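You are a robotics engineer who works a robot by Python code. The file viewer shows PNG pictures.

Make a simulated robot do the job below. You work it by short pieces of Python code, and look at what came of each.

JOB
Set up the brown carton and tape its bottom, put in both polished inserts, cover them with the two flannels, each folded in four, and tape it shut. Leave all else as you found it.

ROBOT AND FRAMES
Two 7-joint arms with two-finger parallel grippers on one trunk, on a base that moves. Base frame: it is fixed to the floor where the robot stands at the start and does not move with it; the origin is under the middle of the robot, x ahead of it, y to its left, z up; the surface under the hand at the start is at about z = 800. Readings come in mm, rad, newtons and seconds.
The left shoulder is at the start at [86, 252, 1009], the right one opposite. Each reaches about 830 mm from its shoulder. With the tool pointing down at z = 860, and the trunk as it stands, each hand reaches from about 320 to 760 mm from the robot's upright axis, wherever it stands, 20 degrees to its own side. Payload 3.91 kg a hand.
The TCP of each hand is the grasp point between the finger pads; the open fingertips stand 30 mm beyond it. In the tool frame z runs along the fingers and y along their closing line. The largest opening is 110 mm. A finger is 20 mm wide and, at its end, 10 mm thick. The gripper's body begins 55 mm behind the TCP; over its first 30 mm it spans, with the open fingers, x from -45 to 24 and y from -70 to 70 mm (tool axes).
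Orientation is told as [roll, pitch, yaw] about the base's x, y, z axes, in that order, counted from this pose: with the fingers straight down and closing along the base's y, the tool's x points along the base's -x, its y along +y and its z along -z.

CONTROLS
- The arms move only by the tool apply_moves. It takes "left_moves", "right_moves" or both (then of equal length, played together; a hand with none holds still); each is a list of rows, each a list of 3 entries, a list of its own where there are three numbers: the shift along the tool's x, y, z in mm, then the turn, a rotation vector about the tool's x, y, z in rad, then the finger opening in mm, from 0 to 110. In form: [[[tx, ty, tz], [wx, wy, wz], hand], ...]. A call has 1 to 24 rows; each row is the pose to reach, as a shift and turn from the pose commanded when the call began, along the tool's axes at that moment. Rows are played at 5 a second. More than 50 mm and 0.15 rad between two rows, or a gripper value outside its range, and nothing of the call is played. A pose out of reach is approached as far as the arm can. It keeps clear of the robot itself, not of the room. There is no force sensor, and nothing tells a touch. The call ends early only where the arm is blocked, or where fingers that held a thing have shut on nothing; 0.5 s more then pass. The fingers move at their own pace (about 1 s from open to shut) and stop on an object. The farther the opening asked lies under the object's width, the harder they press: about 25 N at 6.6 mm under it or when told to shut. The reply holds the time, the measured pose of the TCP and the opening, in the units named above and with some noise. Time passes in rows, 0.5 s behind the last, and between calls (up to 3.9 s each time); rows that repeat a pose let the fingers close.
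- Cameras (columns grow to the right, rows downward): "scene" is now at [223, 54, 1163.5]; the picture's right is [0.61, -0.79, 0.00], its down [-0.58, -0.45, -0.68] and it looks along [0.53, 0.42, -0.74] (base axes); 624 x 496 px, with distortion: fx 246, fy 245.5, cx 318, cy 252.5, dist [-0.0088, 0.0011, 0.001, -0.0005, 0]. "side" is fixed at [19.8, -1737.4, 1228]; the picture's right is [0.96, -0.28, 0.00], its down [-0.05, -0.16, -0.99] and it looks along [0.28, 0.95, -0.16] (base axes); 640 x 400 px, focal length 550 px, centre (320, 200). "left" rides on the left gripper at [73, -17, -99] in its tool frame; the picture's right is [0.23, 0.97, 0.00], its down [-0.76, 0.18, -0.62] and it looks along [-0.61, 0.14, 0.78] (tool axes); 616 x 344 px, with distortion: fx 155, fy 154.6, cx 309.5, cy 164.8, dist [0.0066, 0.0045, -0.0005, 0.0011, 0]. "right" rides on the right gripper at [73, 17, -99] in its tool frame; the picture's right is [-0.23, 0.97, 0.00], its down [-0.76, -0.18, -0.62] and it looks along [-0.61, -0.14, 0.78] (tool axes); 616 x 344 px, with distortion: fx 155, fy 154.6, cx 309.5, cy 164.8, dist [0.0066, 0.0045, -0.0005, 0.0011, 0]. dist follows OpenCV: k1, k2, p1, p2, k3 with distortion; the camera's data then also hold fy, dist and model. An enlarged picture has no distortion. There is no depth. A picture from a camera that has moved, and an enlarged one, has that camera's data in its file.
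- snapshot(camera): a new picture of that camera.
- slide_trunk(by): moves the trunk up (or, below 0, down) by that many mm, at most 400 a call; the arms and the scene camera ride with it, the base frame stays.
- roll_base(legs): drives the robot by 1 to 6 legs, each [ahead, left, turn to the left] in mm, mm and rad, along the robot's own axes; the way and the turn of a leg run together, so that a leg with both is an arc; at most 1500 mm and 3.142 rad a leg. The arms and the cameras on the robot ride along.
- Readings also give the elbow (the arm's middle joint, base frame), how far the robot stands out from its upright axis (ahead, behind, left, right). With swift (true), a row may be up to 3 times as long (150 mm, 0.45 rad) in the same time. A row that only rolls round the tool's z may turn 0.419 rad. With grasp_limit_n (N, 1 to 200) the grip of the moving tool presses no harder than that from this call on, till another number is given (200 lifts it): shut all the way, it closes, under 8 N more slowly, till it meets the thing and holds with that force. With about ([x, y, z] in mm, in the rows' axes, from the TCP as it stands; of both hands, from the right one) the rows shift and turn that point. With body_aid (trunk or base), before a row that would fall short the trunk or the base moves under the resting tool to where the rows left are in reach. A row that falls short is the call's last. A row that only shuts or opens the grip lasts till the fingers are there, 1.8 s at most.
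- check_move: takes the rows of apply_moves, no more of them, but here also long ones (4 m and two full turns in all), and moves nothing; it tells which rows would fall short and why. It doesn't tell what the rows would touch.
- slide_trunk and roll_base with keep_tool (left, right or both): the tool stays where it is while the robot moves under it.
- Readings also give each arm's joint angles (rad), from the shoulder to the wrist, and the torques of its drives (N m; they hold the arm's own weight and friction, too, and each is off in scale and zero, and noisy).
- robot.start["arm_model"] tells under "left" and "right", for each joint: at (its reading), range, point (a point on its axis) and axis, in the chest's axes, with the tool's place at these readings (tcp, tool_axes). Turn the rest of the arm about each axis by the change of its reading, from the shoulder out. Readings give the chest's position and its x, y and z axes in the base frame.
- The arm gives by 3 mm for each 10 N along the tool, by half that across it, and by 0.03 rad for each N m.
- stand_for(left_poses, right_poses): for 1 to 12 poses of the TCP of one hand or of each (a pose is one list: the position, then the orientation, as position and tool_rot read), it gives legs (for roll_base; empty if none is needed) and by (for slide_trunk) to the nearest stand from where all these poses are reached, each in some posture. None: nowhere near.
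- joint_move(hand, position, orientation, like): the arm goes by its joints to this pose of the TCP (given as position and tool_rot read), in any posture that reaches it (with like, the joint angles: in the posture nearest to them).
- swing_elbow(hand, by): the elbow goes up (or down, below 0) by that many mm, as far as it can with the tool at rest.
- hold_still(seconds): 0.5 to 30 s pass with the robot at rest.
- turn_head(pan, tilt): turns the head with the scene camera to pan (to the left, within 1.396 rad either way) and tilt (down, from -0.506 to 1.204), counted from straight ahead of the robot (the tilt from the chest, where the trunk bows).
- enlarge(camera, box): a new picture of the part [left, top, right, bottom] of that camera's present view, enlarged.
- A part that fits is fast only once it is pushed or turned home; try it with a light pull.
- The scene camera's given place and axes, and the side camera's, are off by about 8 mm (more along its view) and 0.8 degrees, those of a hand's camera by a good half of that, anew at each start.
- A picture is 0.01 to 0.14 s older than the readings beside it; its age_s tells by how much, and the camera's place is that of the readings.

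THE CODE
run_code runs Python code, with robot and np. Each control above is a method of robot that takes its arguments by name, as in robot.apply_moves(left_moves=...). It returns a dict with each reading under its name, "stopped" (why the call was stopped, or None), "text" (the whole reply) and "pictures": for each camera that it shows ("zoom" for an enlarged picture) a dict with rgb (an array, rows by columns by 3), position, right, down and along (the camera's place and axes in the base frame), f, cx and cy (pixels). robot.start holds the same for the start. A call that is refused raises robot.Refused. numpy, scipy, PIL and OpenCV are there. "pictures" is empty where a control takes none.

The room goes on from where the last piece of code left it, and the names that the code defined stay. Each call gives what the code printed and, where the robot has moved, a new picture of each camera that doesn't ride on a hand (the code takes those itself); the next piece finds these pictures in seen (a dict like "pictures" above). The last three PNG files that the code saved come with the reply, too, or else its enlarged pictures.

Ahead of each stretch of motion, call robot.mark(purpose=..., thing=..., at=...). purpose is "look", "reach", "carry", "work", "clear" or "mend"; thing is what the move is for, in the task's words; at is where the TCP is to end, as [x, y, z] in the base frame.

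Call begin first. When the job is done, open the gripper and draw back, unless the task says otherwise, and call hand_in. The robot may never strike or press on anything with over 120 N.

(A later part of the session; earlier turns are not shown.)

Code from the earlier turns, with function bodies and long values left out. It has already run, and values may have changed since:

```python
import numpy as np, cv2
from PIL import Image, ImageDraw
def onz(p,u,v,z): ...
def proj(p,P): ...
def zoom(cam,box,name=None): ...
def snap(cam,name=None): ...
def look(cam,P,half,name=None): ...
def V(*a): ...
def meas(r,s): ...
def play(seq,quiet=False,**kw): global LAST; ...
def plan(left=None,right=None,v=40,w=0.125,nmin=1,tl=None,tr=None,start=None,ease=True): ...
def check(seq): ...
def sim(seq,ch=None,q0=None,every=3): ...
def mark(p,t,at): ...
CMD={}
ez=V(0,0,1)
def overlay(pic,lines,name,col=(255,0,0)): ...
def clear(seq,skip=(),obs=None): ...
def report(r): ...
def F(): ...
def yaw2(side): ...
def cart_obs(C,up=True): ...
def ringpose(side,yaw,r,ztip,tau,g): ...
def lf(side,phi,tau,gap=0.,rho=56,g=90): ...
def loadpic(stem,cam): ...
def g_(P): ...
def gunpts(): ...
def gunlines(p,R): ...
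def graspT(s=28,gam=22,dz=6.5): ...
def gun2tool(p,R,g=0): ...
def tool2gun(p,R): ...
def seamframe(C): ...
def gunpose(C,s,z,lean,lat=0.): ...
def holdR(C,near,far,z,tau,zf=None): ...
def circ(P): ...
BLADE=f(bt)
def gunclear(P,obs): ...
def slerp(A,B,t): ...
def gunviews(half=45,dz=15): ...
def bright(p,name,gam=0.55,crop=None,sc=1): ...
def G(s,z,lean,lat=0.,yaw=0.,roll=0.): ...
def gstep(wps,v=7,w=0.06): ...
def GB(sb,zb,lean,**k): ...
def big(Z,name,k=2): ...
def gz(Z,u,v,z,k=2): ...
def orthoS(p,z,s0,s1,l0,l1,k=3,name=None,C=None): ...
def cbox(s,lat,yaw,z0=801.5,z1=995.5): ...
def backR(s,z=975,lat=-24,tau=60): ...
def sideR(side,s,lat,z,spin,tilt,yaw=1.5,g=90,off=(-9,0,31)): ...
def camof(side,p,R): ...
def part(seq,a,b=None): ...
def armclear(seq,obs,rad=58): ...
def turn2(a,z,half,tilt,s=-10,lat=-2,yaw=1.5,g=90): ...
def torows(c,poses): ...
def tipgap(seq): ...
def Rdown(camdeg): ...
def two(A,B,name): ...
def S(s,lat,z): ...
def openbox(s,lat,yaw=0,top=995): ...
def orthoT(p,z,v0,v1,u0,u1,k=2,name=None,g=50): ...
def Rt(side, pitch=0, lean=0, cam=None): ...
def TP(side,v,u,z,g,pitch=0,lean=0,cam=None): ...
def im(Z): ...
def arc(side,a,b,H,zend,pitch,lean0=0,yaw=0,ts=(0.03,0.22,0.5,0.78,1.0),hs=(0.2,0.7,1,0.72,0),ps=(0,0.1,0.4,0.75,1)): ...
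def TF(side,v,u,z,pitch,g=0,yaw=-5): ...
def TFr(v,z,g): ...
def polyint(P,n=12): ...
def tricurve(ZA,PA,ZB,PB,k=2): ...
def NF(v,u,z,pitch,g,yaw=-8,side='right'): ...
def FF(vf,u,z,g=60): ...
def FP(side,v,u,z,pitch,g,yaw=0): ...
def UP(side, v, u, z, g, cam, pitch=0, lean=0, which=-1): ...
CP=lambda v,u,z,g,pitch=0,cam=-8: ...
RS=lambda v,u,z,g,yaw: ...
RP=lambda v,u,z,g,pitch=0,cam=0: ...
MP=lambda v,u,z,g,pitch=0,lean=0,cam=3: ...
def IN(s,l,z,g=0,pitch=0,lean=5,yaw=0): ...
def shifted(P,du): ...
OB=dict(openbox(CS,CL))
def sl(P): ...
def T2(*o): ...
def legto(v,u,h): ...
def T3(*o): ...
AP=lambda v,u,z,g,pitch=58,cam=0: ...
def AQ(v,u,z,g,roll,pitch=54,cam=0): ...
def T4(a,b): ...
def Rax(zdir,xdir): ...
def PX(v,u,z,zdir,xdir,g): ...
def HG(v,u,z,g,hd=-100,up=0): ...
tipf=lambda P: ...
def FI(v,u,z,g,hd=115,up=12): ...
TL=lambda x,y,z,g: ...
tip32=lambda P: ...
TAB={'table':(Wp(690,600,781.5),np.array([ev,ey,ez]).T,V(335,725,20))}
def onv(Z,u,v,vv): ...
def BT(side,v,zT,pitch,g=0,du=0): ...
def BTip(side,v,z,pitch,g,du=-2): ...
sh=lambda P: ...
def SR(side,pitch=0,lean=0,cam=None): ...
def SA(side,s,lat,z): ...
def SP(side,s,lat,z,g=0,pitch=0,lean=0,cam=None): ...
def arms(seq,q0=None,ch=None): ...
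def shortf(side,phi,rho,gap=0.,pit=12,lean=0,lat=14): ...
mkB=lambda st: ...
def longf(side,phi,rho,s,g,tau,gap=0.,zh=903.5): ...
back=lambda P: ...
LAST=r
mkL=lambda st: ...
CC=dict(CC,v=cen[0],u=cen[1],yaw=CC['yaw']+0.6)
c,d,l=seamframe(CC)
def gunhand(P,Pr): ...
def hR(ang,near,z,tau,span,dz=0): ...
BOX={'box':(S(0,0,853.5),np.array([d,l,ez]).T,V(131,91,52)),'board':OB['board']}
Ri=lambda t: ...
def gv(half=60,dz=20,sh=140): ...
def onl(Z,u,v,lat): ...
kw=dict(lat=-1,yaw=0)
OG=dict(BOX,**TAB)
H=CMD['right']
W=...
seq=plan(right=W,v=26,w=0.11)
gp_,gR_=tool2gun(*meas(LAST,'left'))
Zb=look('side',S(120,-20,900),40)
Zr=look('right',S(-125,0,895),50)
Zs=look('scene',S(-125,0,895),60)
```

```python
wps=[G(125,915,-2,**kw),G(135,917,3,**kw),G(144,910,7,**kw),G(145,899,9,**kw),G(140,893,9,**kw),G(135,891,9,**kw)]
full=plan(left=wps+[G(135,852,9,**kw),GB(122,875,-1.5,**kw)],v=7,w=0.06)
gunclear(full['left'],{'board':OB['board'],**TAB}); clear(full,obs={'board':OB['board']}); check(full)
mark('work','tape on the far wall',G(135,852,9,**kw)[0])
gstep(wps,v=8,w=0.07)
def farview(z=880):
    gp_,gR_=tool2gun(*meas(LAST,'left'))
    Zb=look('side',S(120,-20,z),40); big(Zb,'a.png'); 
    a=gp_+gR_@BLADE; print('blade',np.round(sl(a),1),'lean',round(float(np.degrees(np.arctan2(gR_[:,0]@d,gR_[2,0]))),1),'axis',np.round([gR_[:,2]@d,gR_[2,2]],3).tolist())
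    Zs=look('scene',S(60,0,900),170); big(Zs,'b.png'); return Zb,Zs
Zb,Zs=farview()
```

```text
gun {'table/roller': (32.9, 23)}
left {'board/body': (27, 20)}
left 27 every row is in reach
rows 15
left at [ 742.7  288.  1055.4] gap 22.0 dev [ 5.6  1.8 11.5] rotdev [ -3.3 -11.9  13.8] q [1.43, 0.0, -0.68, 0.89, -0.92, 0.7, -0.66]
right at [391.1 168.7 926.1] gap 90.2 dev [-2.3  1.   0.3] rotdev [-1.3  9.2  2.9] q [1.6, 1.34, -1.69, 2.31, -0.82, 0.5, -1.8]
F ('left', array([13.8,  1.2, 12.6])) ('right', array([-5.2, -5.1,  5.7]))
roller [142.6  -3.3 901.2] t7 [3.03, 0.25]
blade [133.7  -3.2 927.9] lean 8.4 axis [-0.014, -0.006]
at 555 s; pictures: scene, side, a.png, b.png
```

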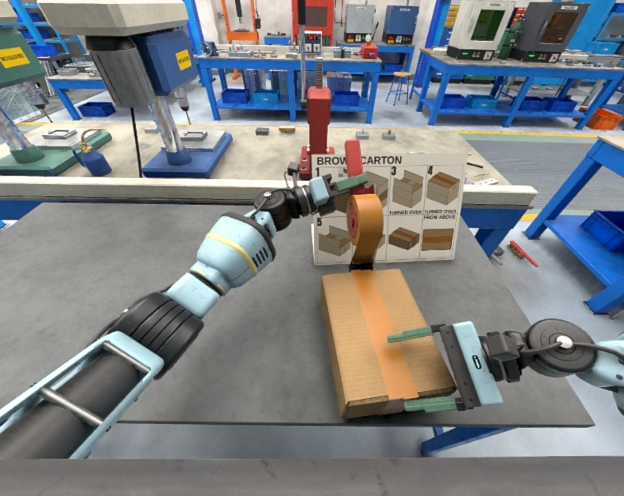

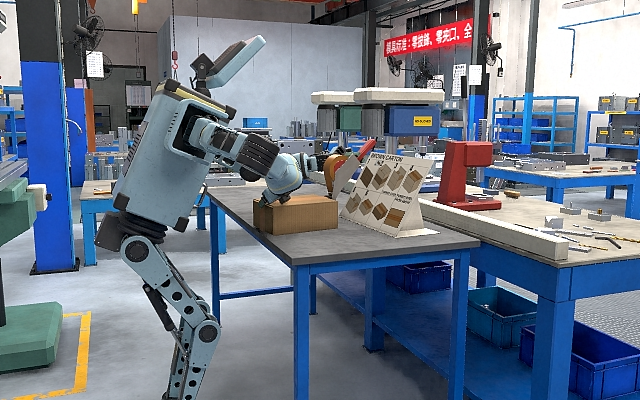

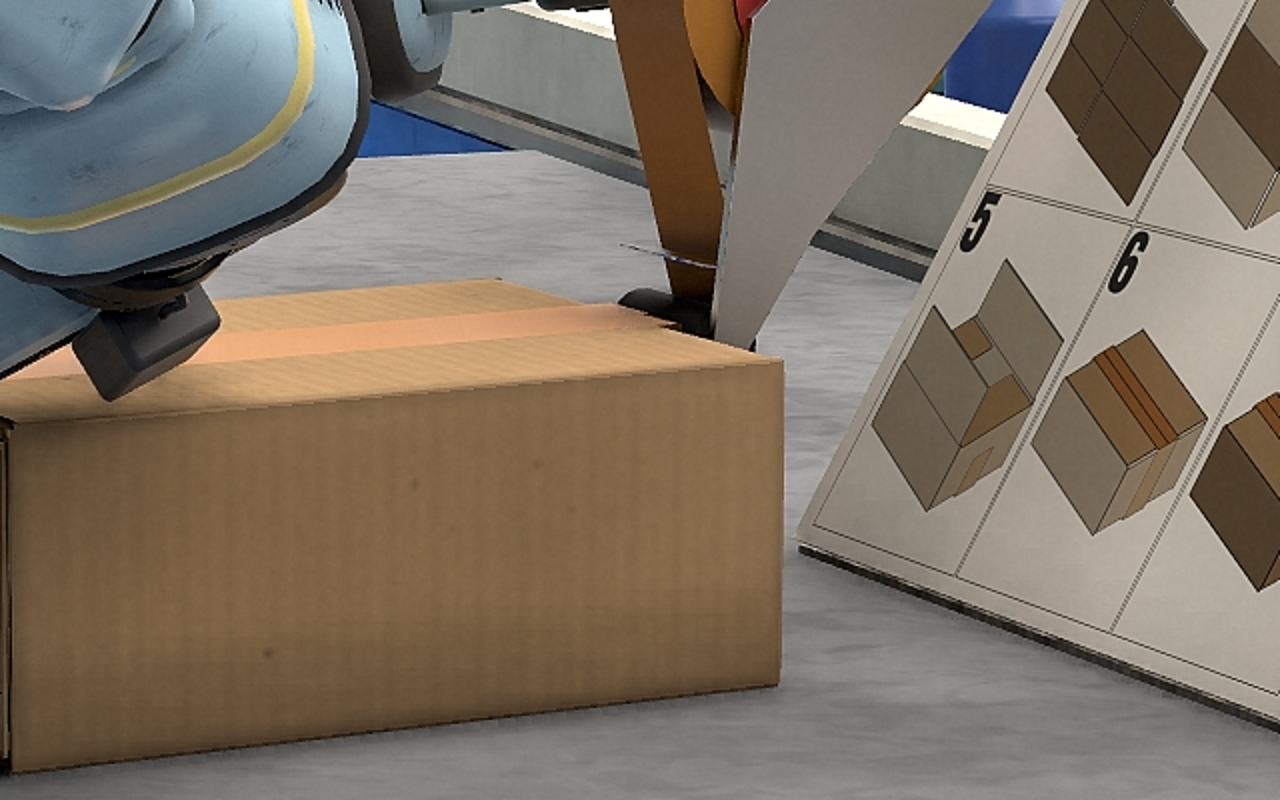

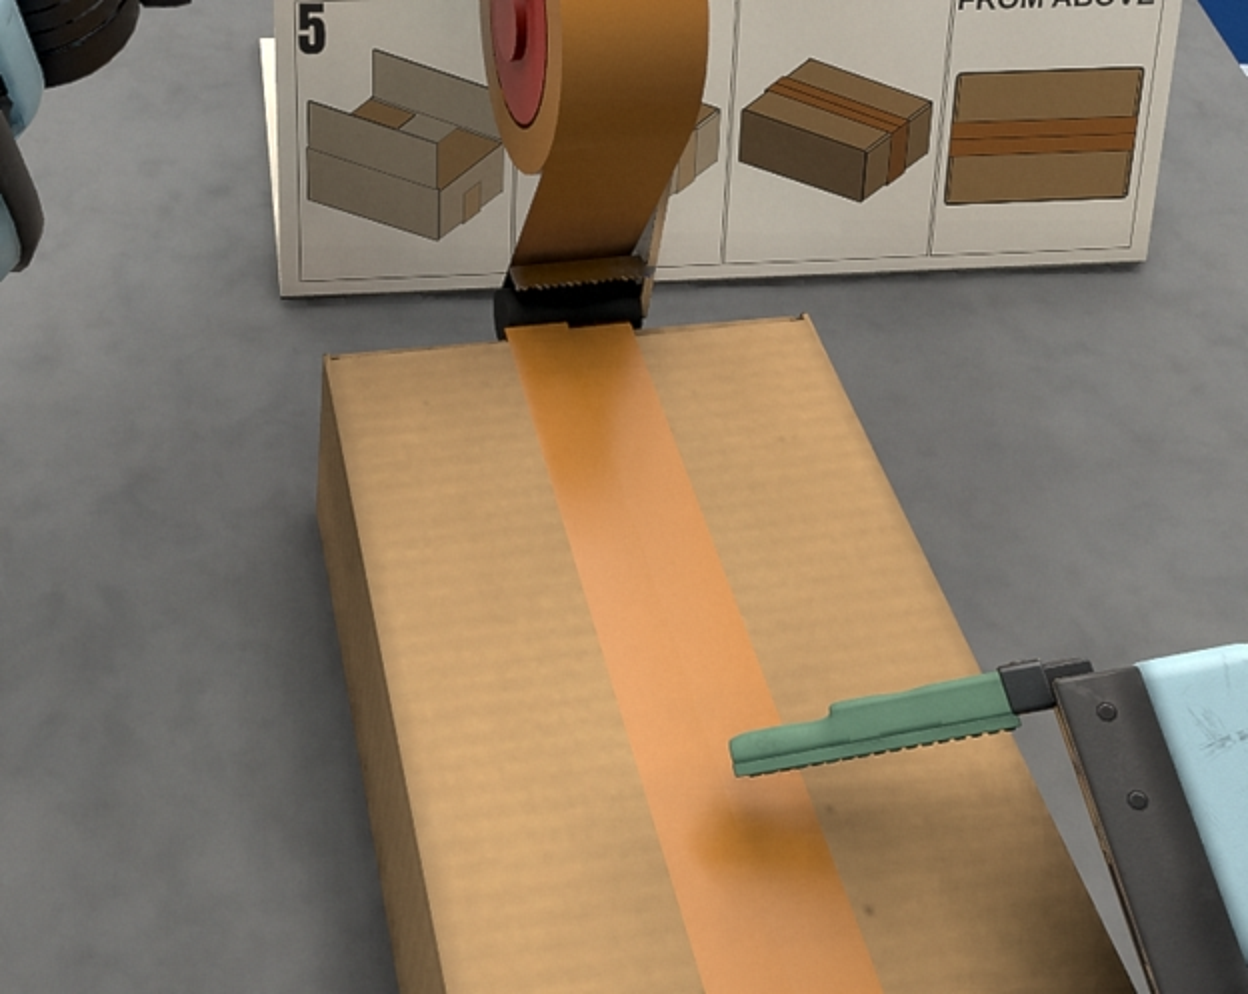

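```python
gp_,gR_=tool2gun(*meas(LAST,'left'))
pz=snap('side'); u0,v0=proj(pz,gp_)[0]
Zb=zoom('side',[u0-20,v0-14,u0+20,v0+11]); overlay(Zb,gunlines(gp_,gR_)[:2]+[gunlines(gp_,gR_)[4]],'a.png'); Image.open('a.png').resize((1280,800),Image.BICUBIC).save('a.png')
Zs=look('scene',gp_,45); overlay(Zs,gunlines(gp_,gR_)[:2]+[gunlines(gp_,gR_)[4]],'b.png'); Image.open('b.png').resize((1248,994),Image.BICUBIC).save('b.png')
Zw=look('side',gp_+V(80,0,110),150); overlay(Zw,gunlines(gp_,gR_),'c.png'); Image.open('c.png').resize((1280,800),Image.BICUBIC).save('c.png')
print(LAST['left_joint torques'])
```

```text
[10.29, -5.48, -2.58, 4.93, -0.77, 3.03, 0.25]
at 555 s; pictures: a.png, b.png, c.png
```

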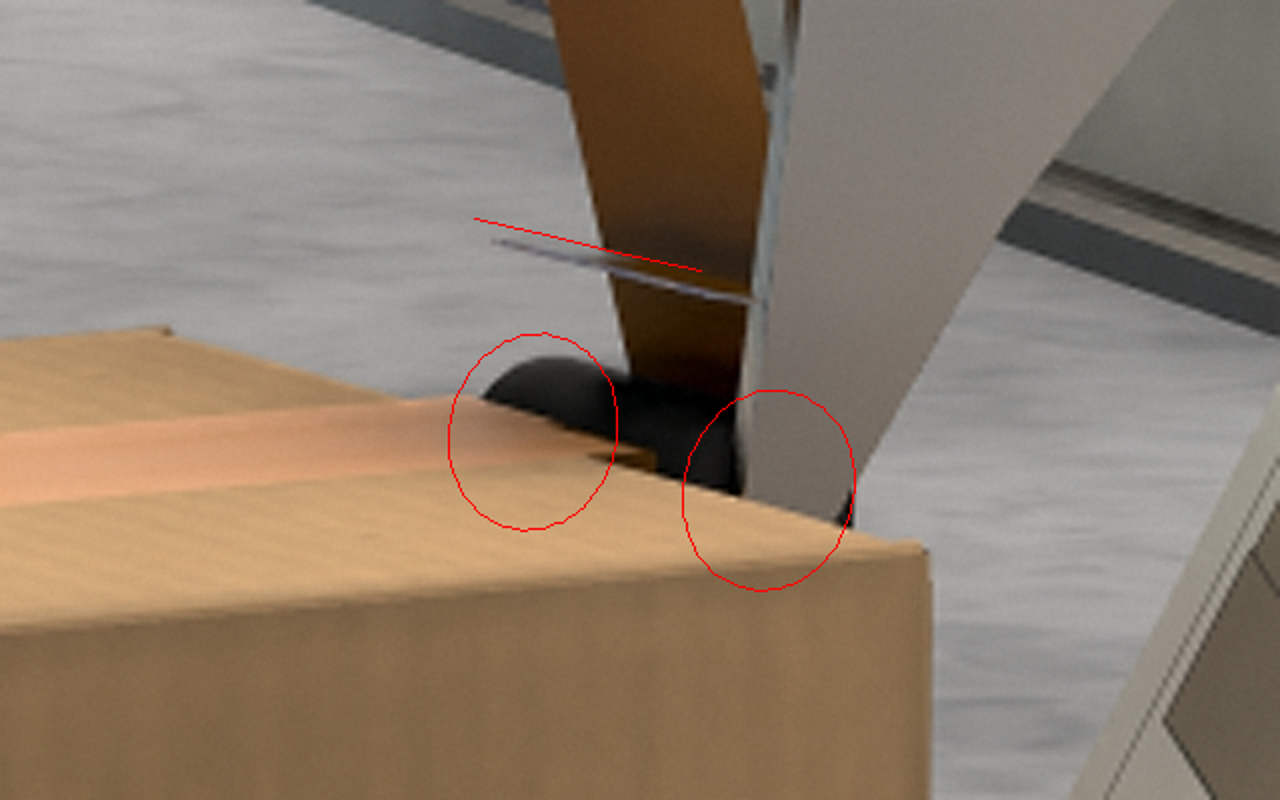

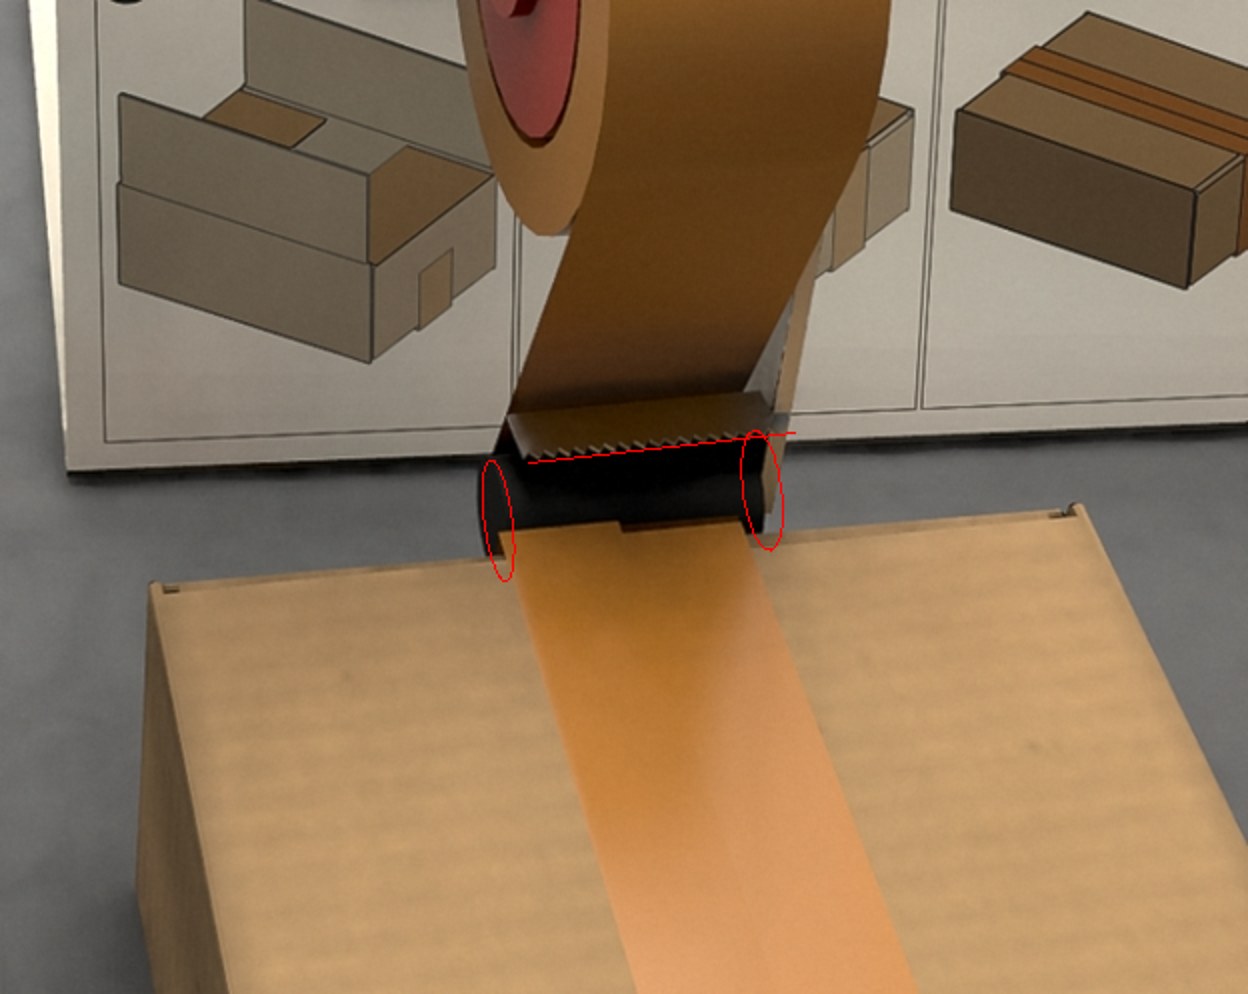

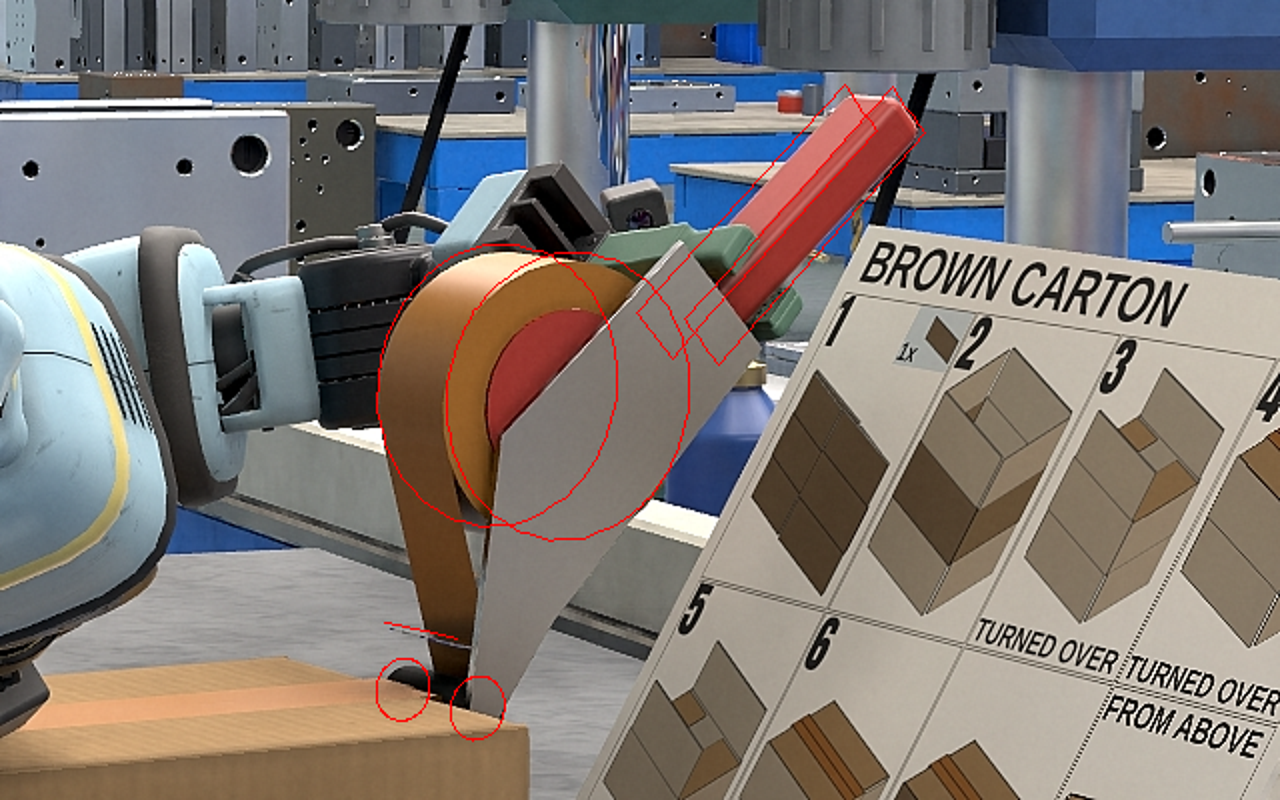

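```python
mark('mend','tape on the far wall',G(147,890,9,**kw)[0])
gstep([G(142,897,9,**kw),G(148,897,9,**kw),G(148,889,9,**kw)],v=6)
Zb,Zs=farview()
```

```text
rows 5
left at [ 751.5  288.9 1047.7] gap 22.0 dev [ 1.8 -0.4  5.8] rotdev [-10.2  26.8   4.5] q [1.46, -0.03, -0.67, 0.79, -0.9, 0.74, -0.68]
right at [390.9 168.6 926.2] gap 90.2 dev [-2.5  0.9  0.4] rotdev [-0.7  6.2  1.7] q [1.6, 1.34, -1.69, 2.31, -0.82, 0.5, -1.8]
F ('left', array([3.2, 0.8, 5.1])) ('right', array([-3.5, -4.3,  2.2]))
roller [145.4  -2.9 898.6] t7 [0.78, -0.76]
blade [137.5  -2.9 925.6] lean 10.6 axis [-0.005, -0.004]
at 557 s; pictures: scene, side, a.png, b.png
```

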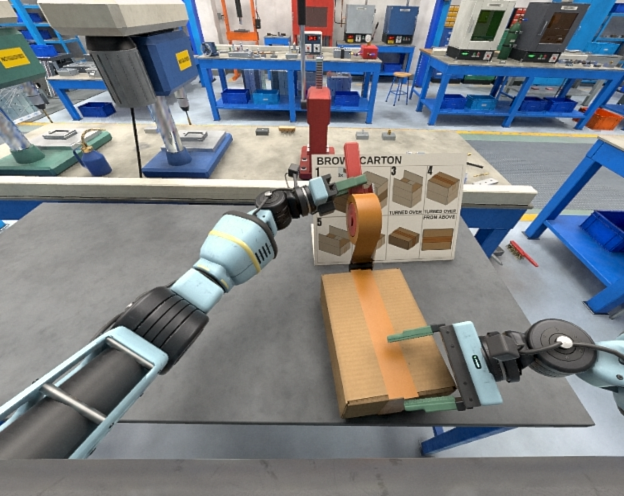

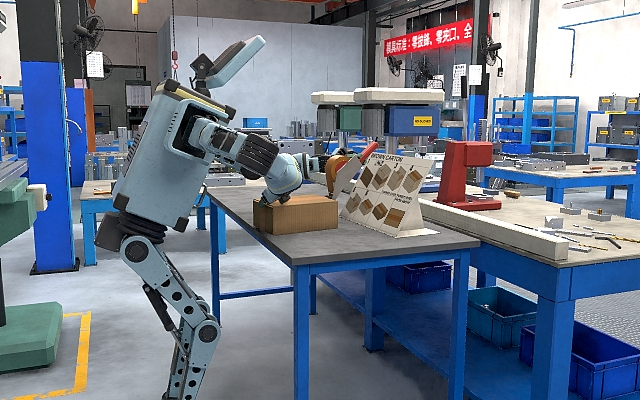

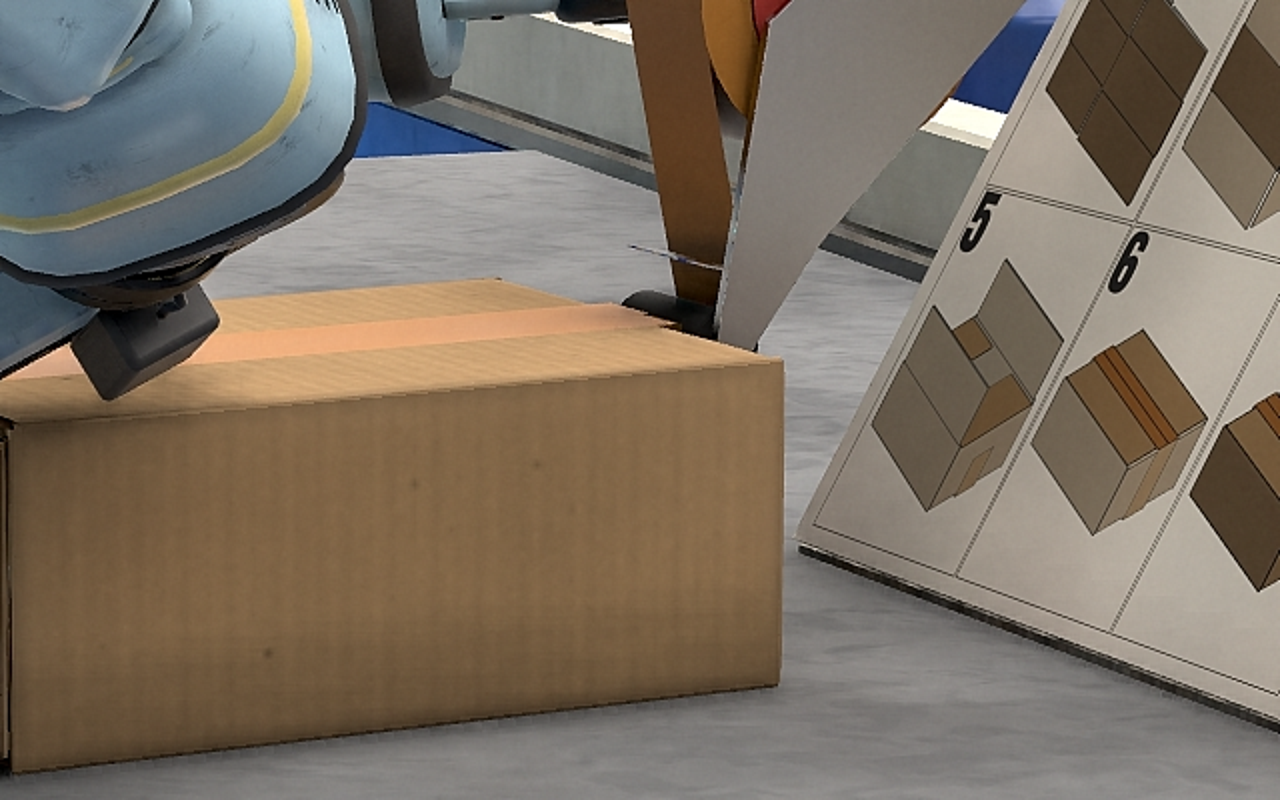

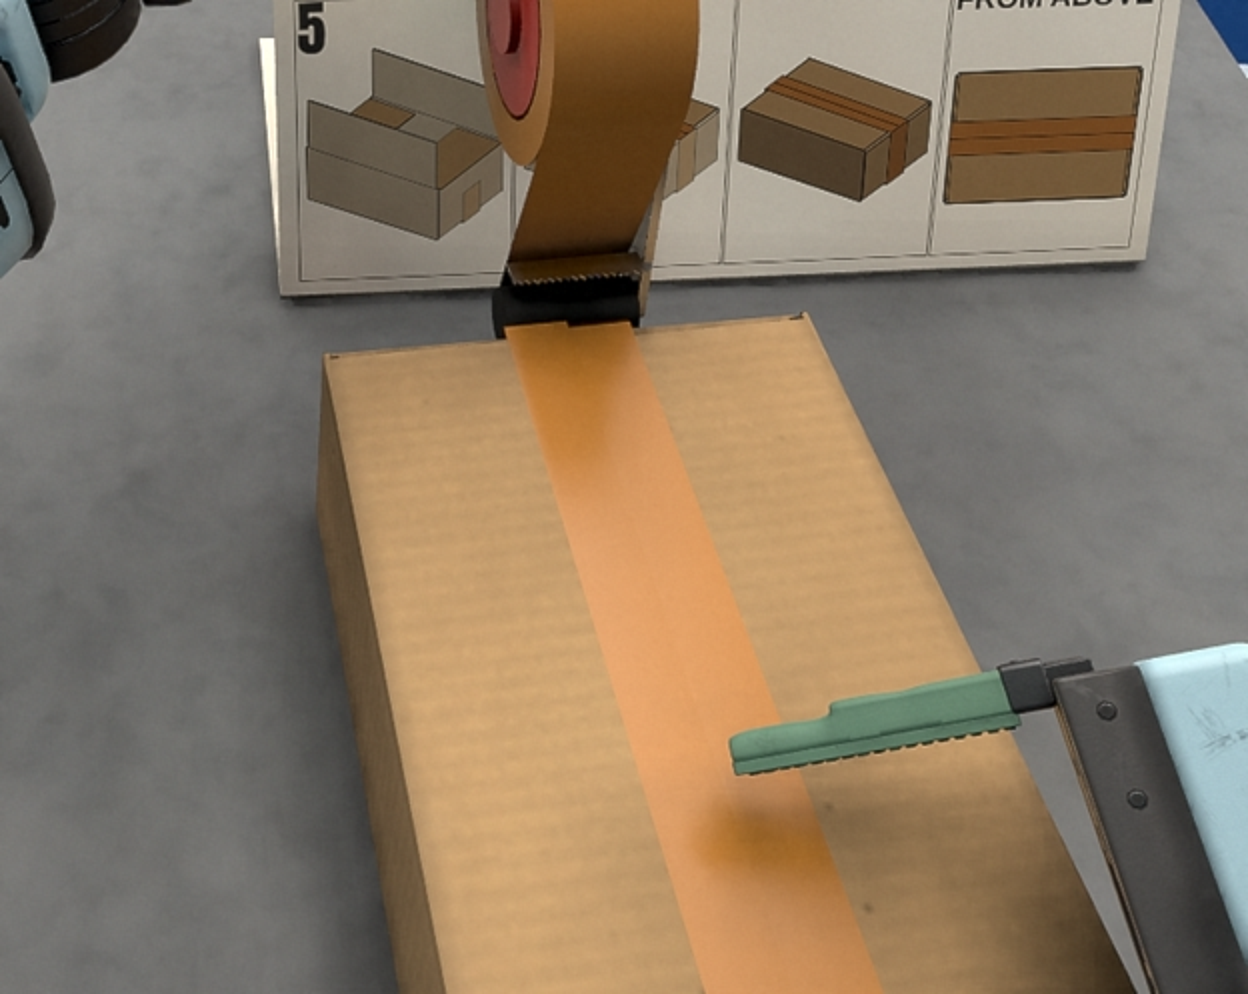

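```python
gstep([G(156,890,8,**kw)],v=5)
Zb,Zs=farview()
gp_,gR_=tool2gun(*meas(LAST,'left'))
Zb=zoom('side',[u0-20,v0-14,u0+20,v0+11]); overlay(Zb,gunlines(gp_,gR_)[:2]+[gunlines(gp_,gR_)[4]],'c.png'); Image.open('c.png').resize((1280,800),Image.BICUBIC).save('c.png')
```

```text
rows 2
left at [ 754.1  290.1 1046.4] gap 22.0 dev [-0.8 -0.4  1.3] rotdev [ 2.7  2.2 -2.4] q [1.47, -0.04, -0.65, 0.74, -0.9, 0.78, -0.75]
right at [391.  168.6 926.2] gap 90.2 dev [-2.4  0.9  0.4] rotdev [-0.7  6.2 -0.3] q [1.6, 1.34, -1.69, 2.31, -0.82, 0.5, -1.8]
F ('left', array([-0.1, -0.6, -4.6])) ('right', array([-4.1, -4. ,  2.1]))
roller [154.9  -0.5 891.5] t7 [0.01, 0.17]
blade [145.8  -0.5 918.1] lean 8.1 axis [0.002, 0.003]
at 558 s; pictures: scene, side, a.png, b.png, c.png
```

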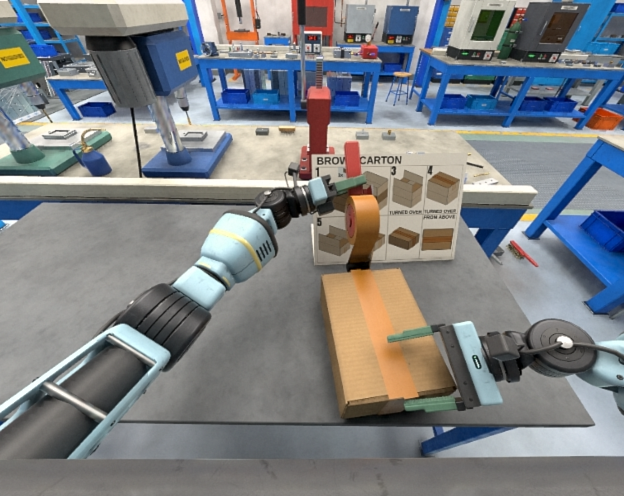

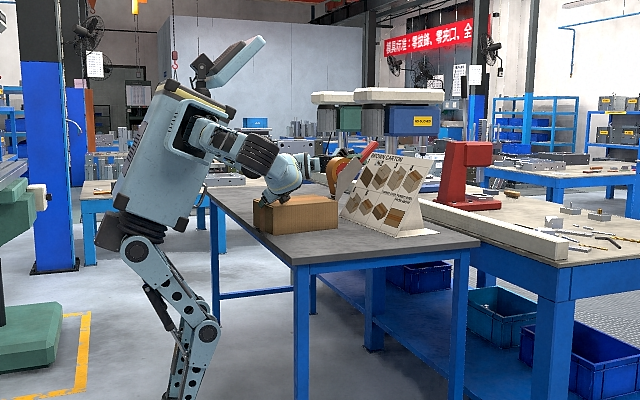

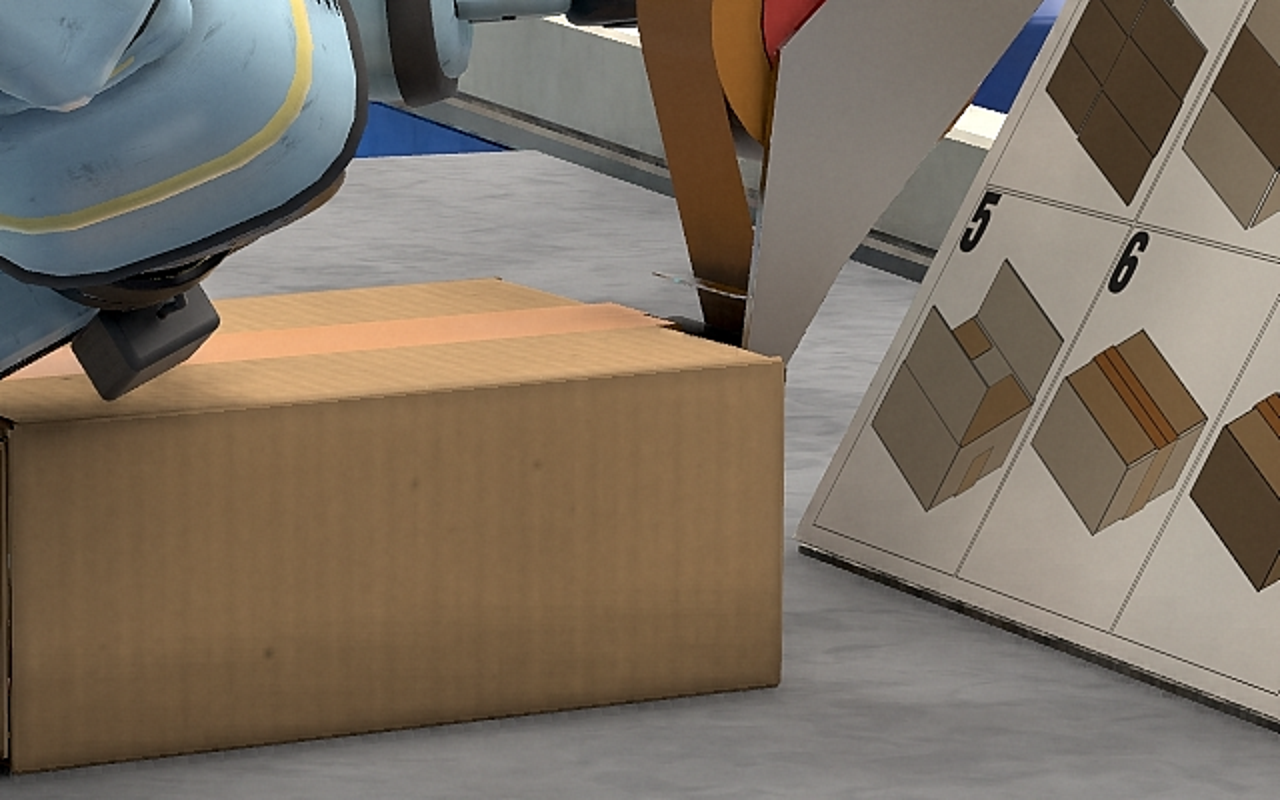

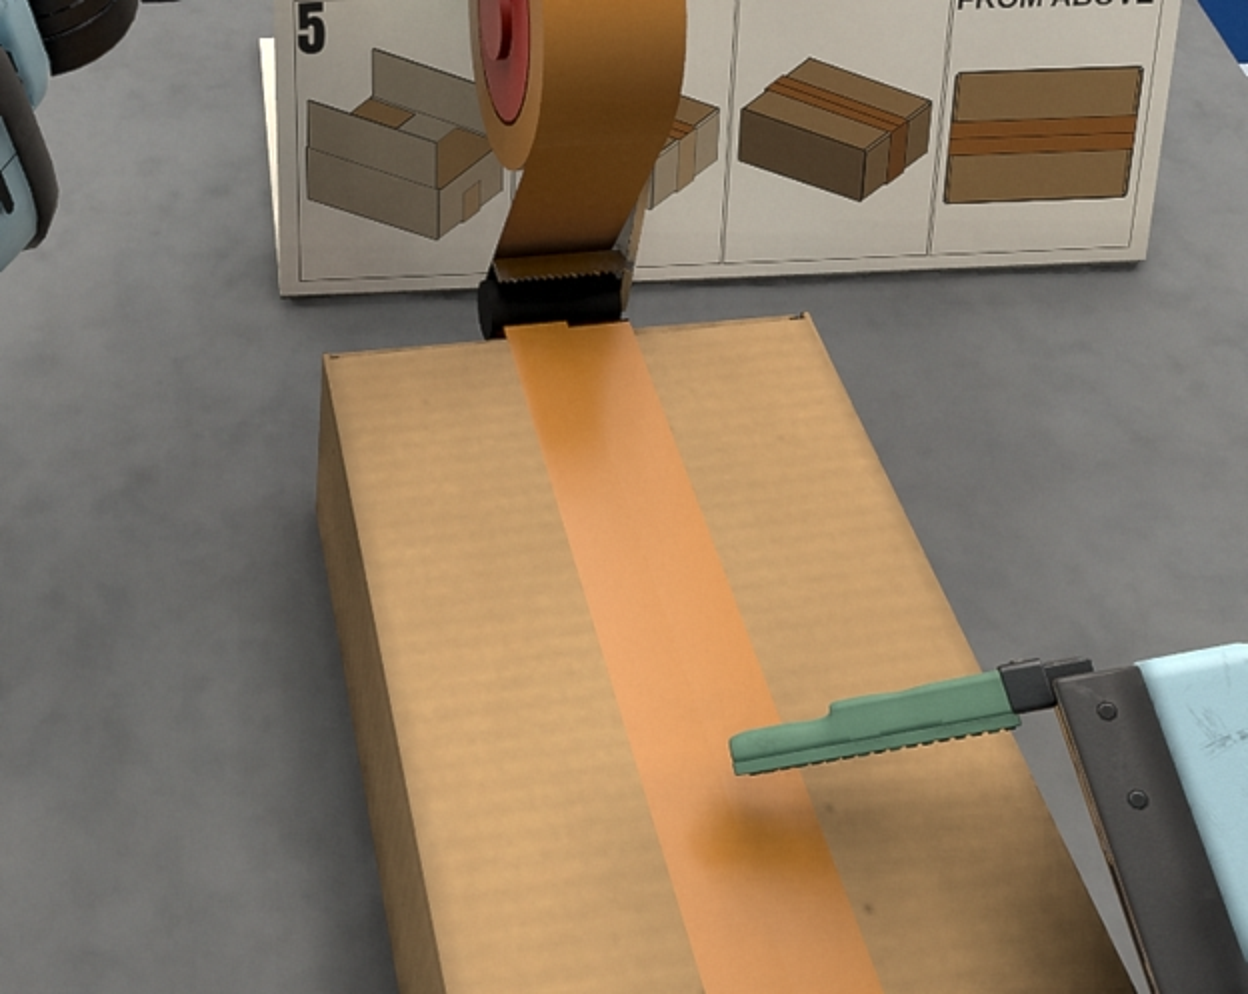

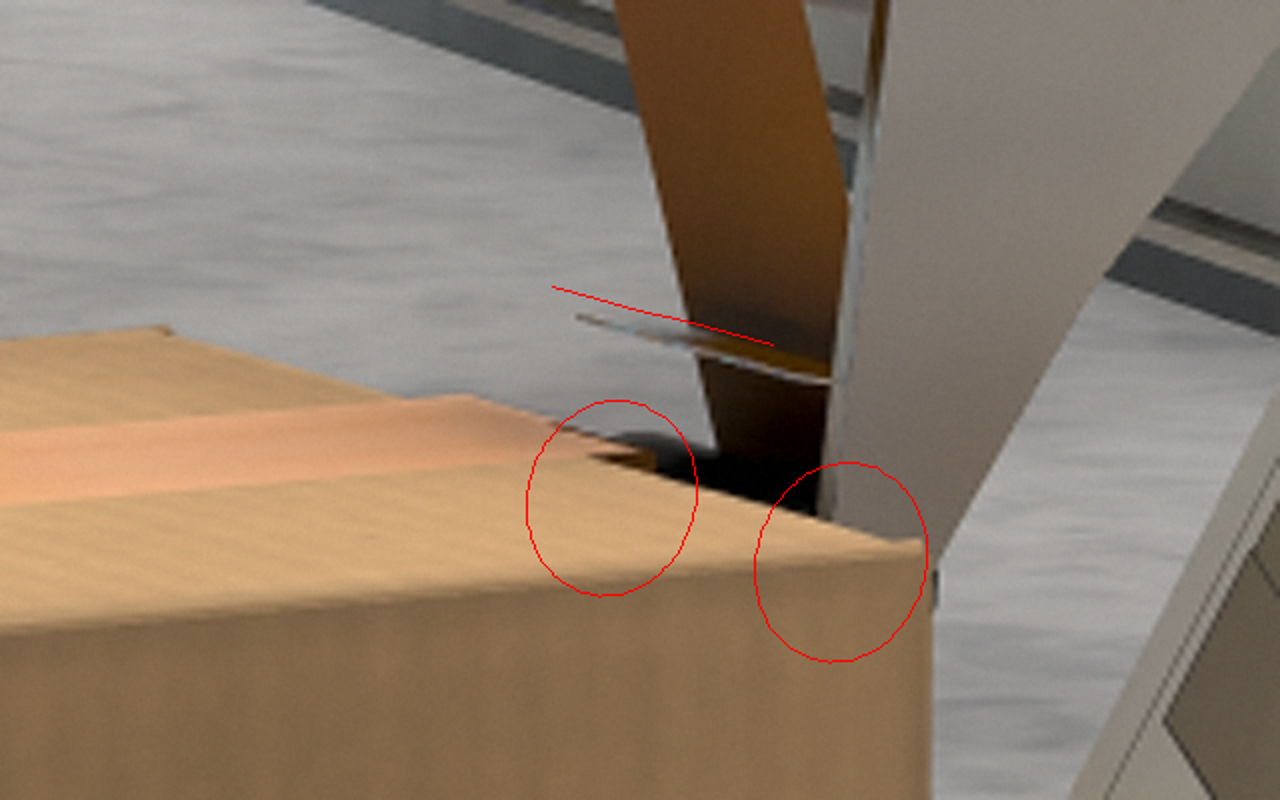

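```python
import inspect
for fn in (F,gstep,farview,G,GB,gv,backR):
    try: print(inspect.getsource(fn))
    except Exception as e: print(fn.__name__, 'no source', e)
print(F())
farview()
```

```text
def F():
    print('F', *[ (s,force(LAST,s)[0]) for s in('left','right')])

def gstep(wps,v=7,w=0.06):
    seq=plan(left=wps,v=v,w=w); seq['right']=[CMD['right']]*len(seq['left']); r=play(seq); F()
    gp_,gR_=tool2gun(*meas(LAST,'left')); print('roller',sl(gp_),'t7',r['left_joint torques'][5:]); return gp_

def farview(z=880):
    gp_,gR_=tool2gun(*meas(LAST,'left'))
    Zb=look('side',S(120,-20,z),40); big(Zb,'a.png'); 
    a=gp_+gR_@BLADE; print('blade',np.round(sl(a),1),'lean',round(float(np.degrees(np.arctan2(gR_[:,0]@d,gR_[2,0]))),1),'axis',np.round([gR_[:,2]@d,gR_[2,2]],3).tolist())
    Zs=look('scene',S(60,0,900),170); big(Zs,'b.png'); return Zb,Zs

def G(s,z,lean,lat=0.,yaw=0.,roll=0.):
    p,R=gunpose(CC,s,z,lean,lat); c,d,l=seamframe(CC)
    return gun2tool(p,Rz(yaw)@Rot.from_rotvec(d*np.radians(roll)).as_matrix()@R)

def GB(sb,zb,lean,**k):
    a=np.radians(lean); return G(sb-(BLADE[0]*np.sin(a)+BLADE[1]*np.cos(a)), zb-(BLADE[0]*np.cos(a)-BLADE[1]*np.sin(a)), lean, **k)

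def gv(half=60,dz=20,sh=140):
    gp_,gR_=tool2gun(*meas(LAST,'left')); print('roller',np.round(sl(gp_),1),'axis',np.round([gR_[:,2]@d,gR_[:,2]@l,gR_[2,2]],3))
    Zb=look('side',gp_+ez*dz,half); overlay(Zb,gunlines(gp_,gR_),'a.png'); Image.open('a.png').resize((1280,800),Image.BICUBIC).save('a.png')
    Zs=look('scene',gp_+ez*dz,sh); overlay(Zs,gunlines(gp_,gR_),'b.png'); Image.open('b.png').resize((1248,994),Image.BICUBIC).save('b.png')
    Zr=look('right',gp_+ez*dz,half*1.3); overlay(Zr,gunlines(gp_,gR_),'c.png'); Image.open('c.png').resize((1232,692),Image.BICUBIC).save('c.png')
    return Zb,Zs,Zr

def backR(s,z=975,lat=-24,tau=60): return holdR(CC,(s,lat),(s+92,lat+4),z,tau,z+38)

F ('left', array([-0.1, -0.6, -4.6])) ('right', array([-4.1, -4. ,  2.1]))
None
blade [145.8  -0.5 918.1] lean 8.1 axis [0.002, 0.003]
at 558 s; pictures: a.png, b.png
```

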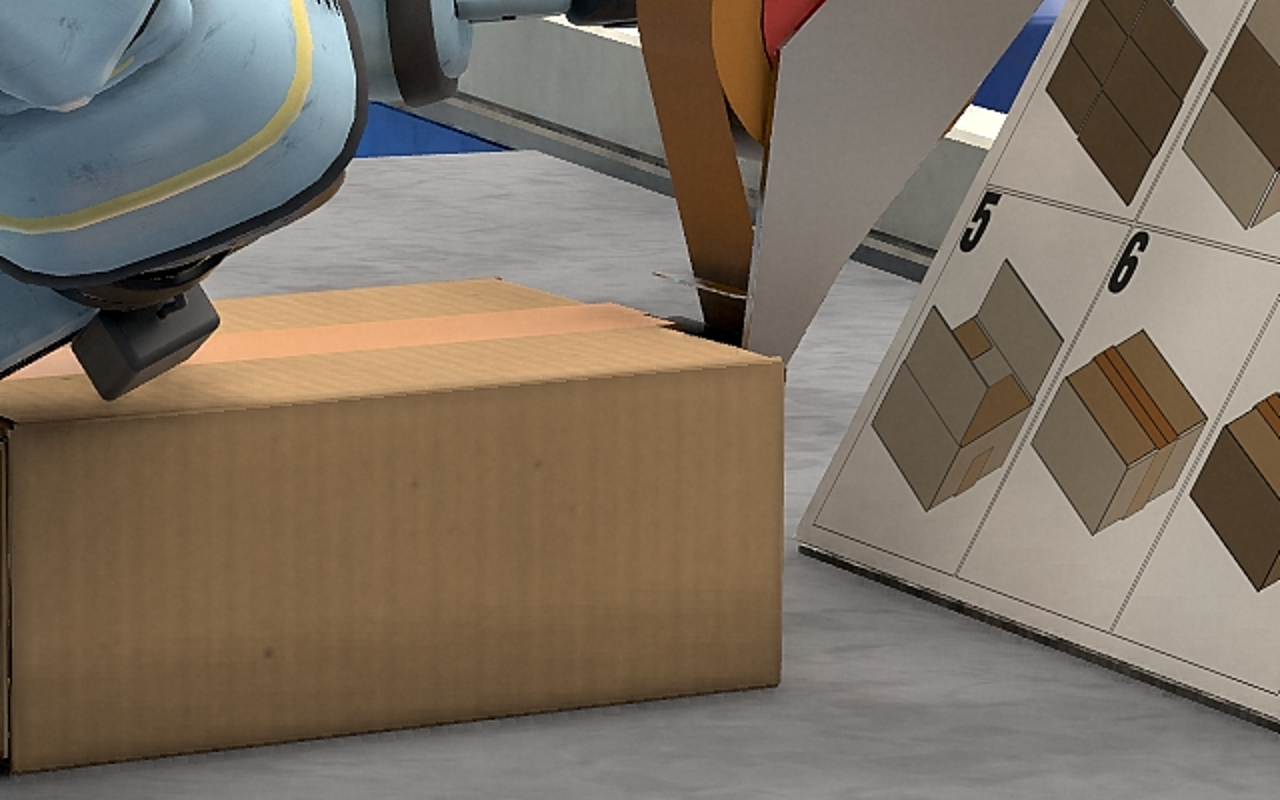

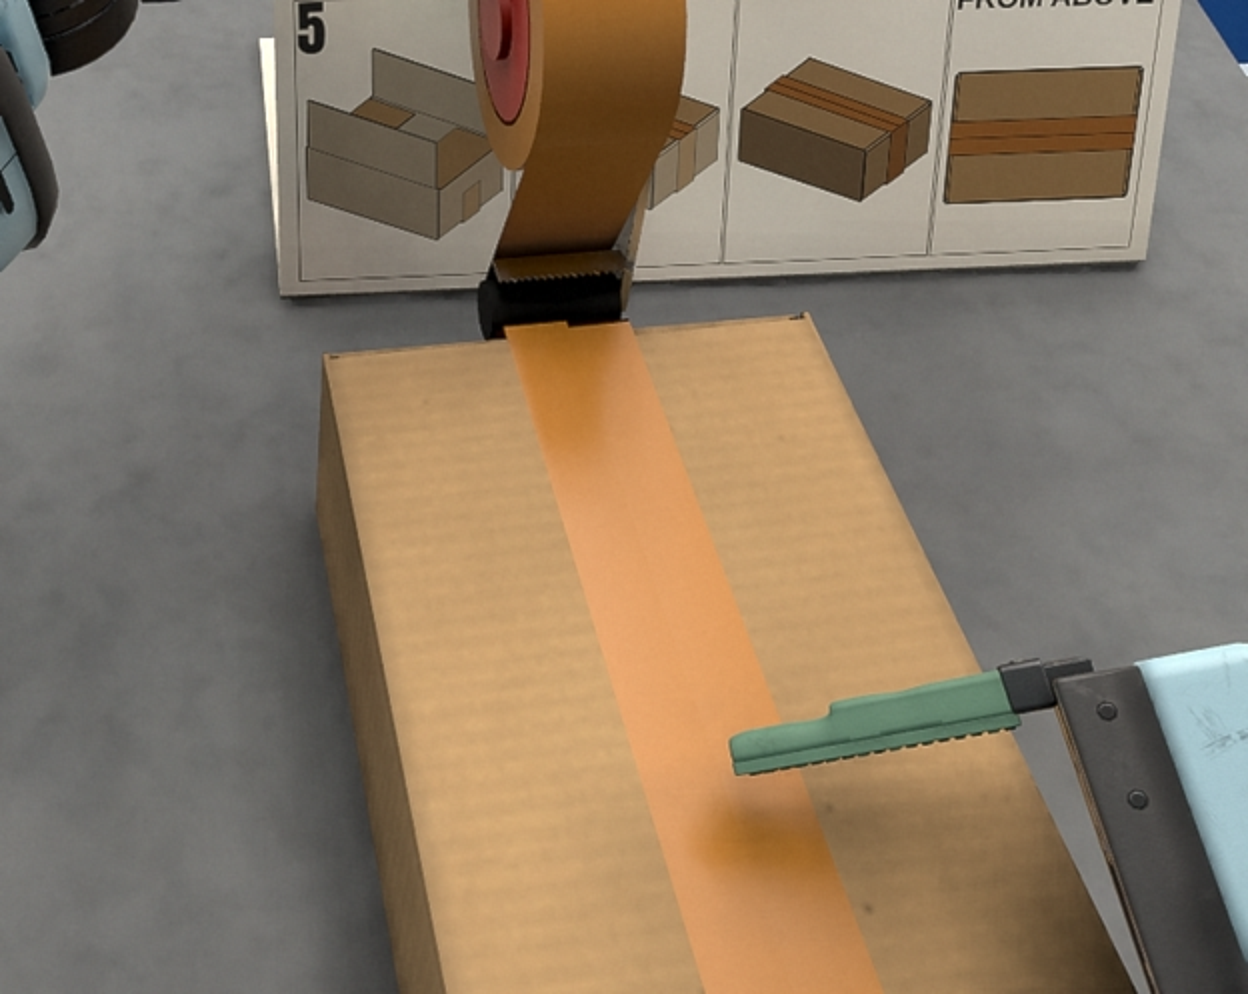

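```python
print(kw)
mark('work','tape down the far wall of the brown carton',G(142.5,884,7,**kw)[0])
gstep([G(146,886,7,**kw),G(142.5,884,7,**kw)],v=4)
farview()
```

```text
{'lat': -1, 'yaw': 0}
rows 6
left at [ 738.8  287.2 1042.5] gap 22.0 dev [-0.3  0.5  1.2] rotdev [-1.2 -7.1 -0.9] q [1.41, -0.01, -0.66, 0.87, -0.92, 0.73, -0.73]
right at [391.1 168.6 926.2] gap 90.2 dev [-2.3  0.9  0.4] rotdev [-1.6  6.9  1.3] q [1.6, 1.34, -1.69, 2.31, -0.82, 0.5, -1.8]
F ('left', array([ 1.3, -0.1, -3.5])) ('right', array([-4.7, -4.6,  2.9]))
roller [143.3  -0.8 884.4] t7 [0.25, 0.37]
blade [133.6  -0.7 910.8] lean 6.6 axis [0.001, -0.003]
at 560 s; pictures: scene, side, a.png, b.png
```

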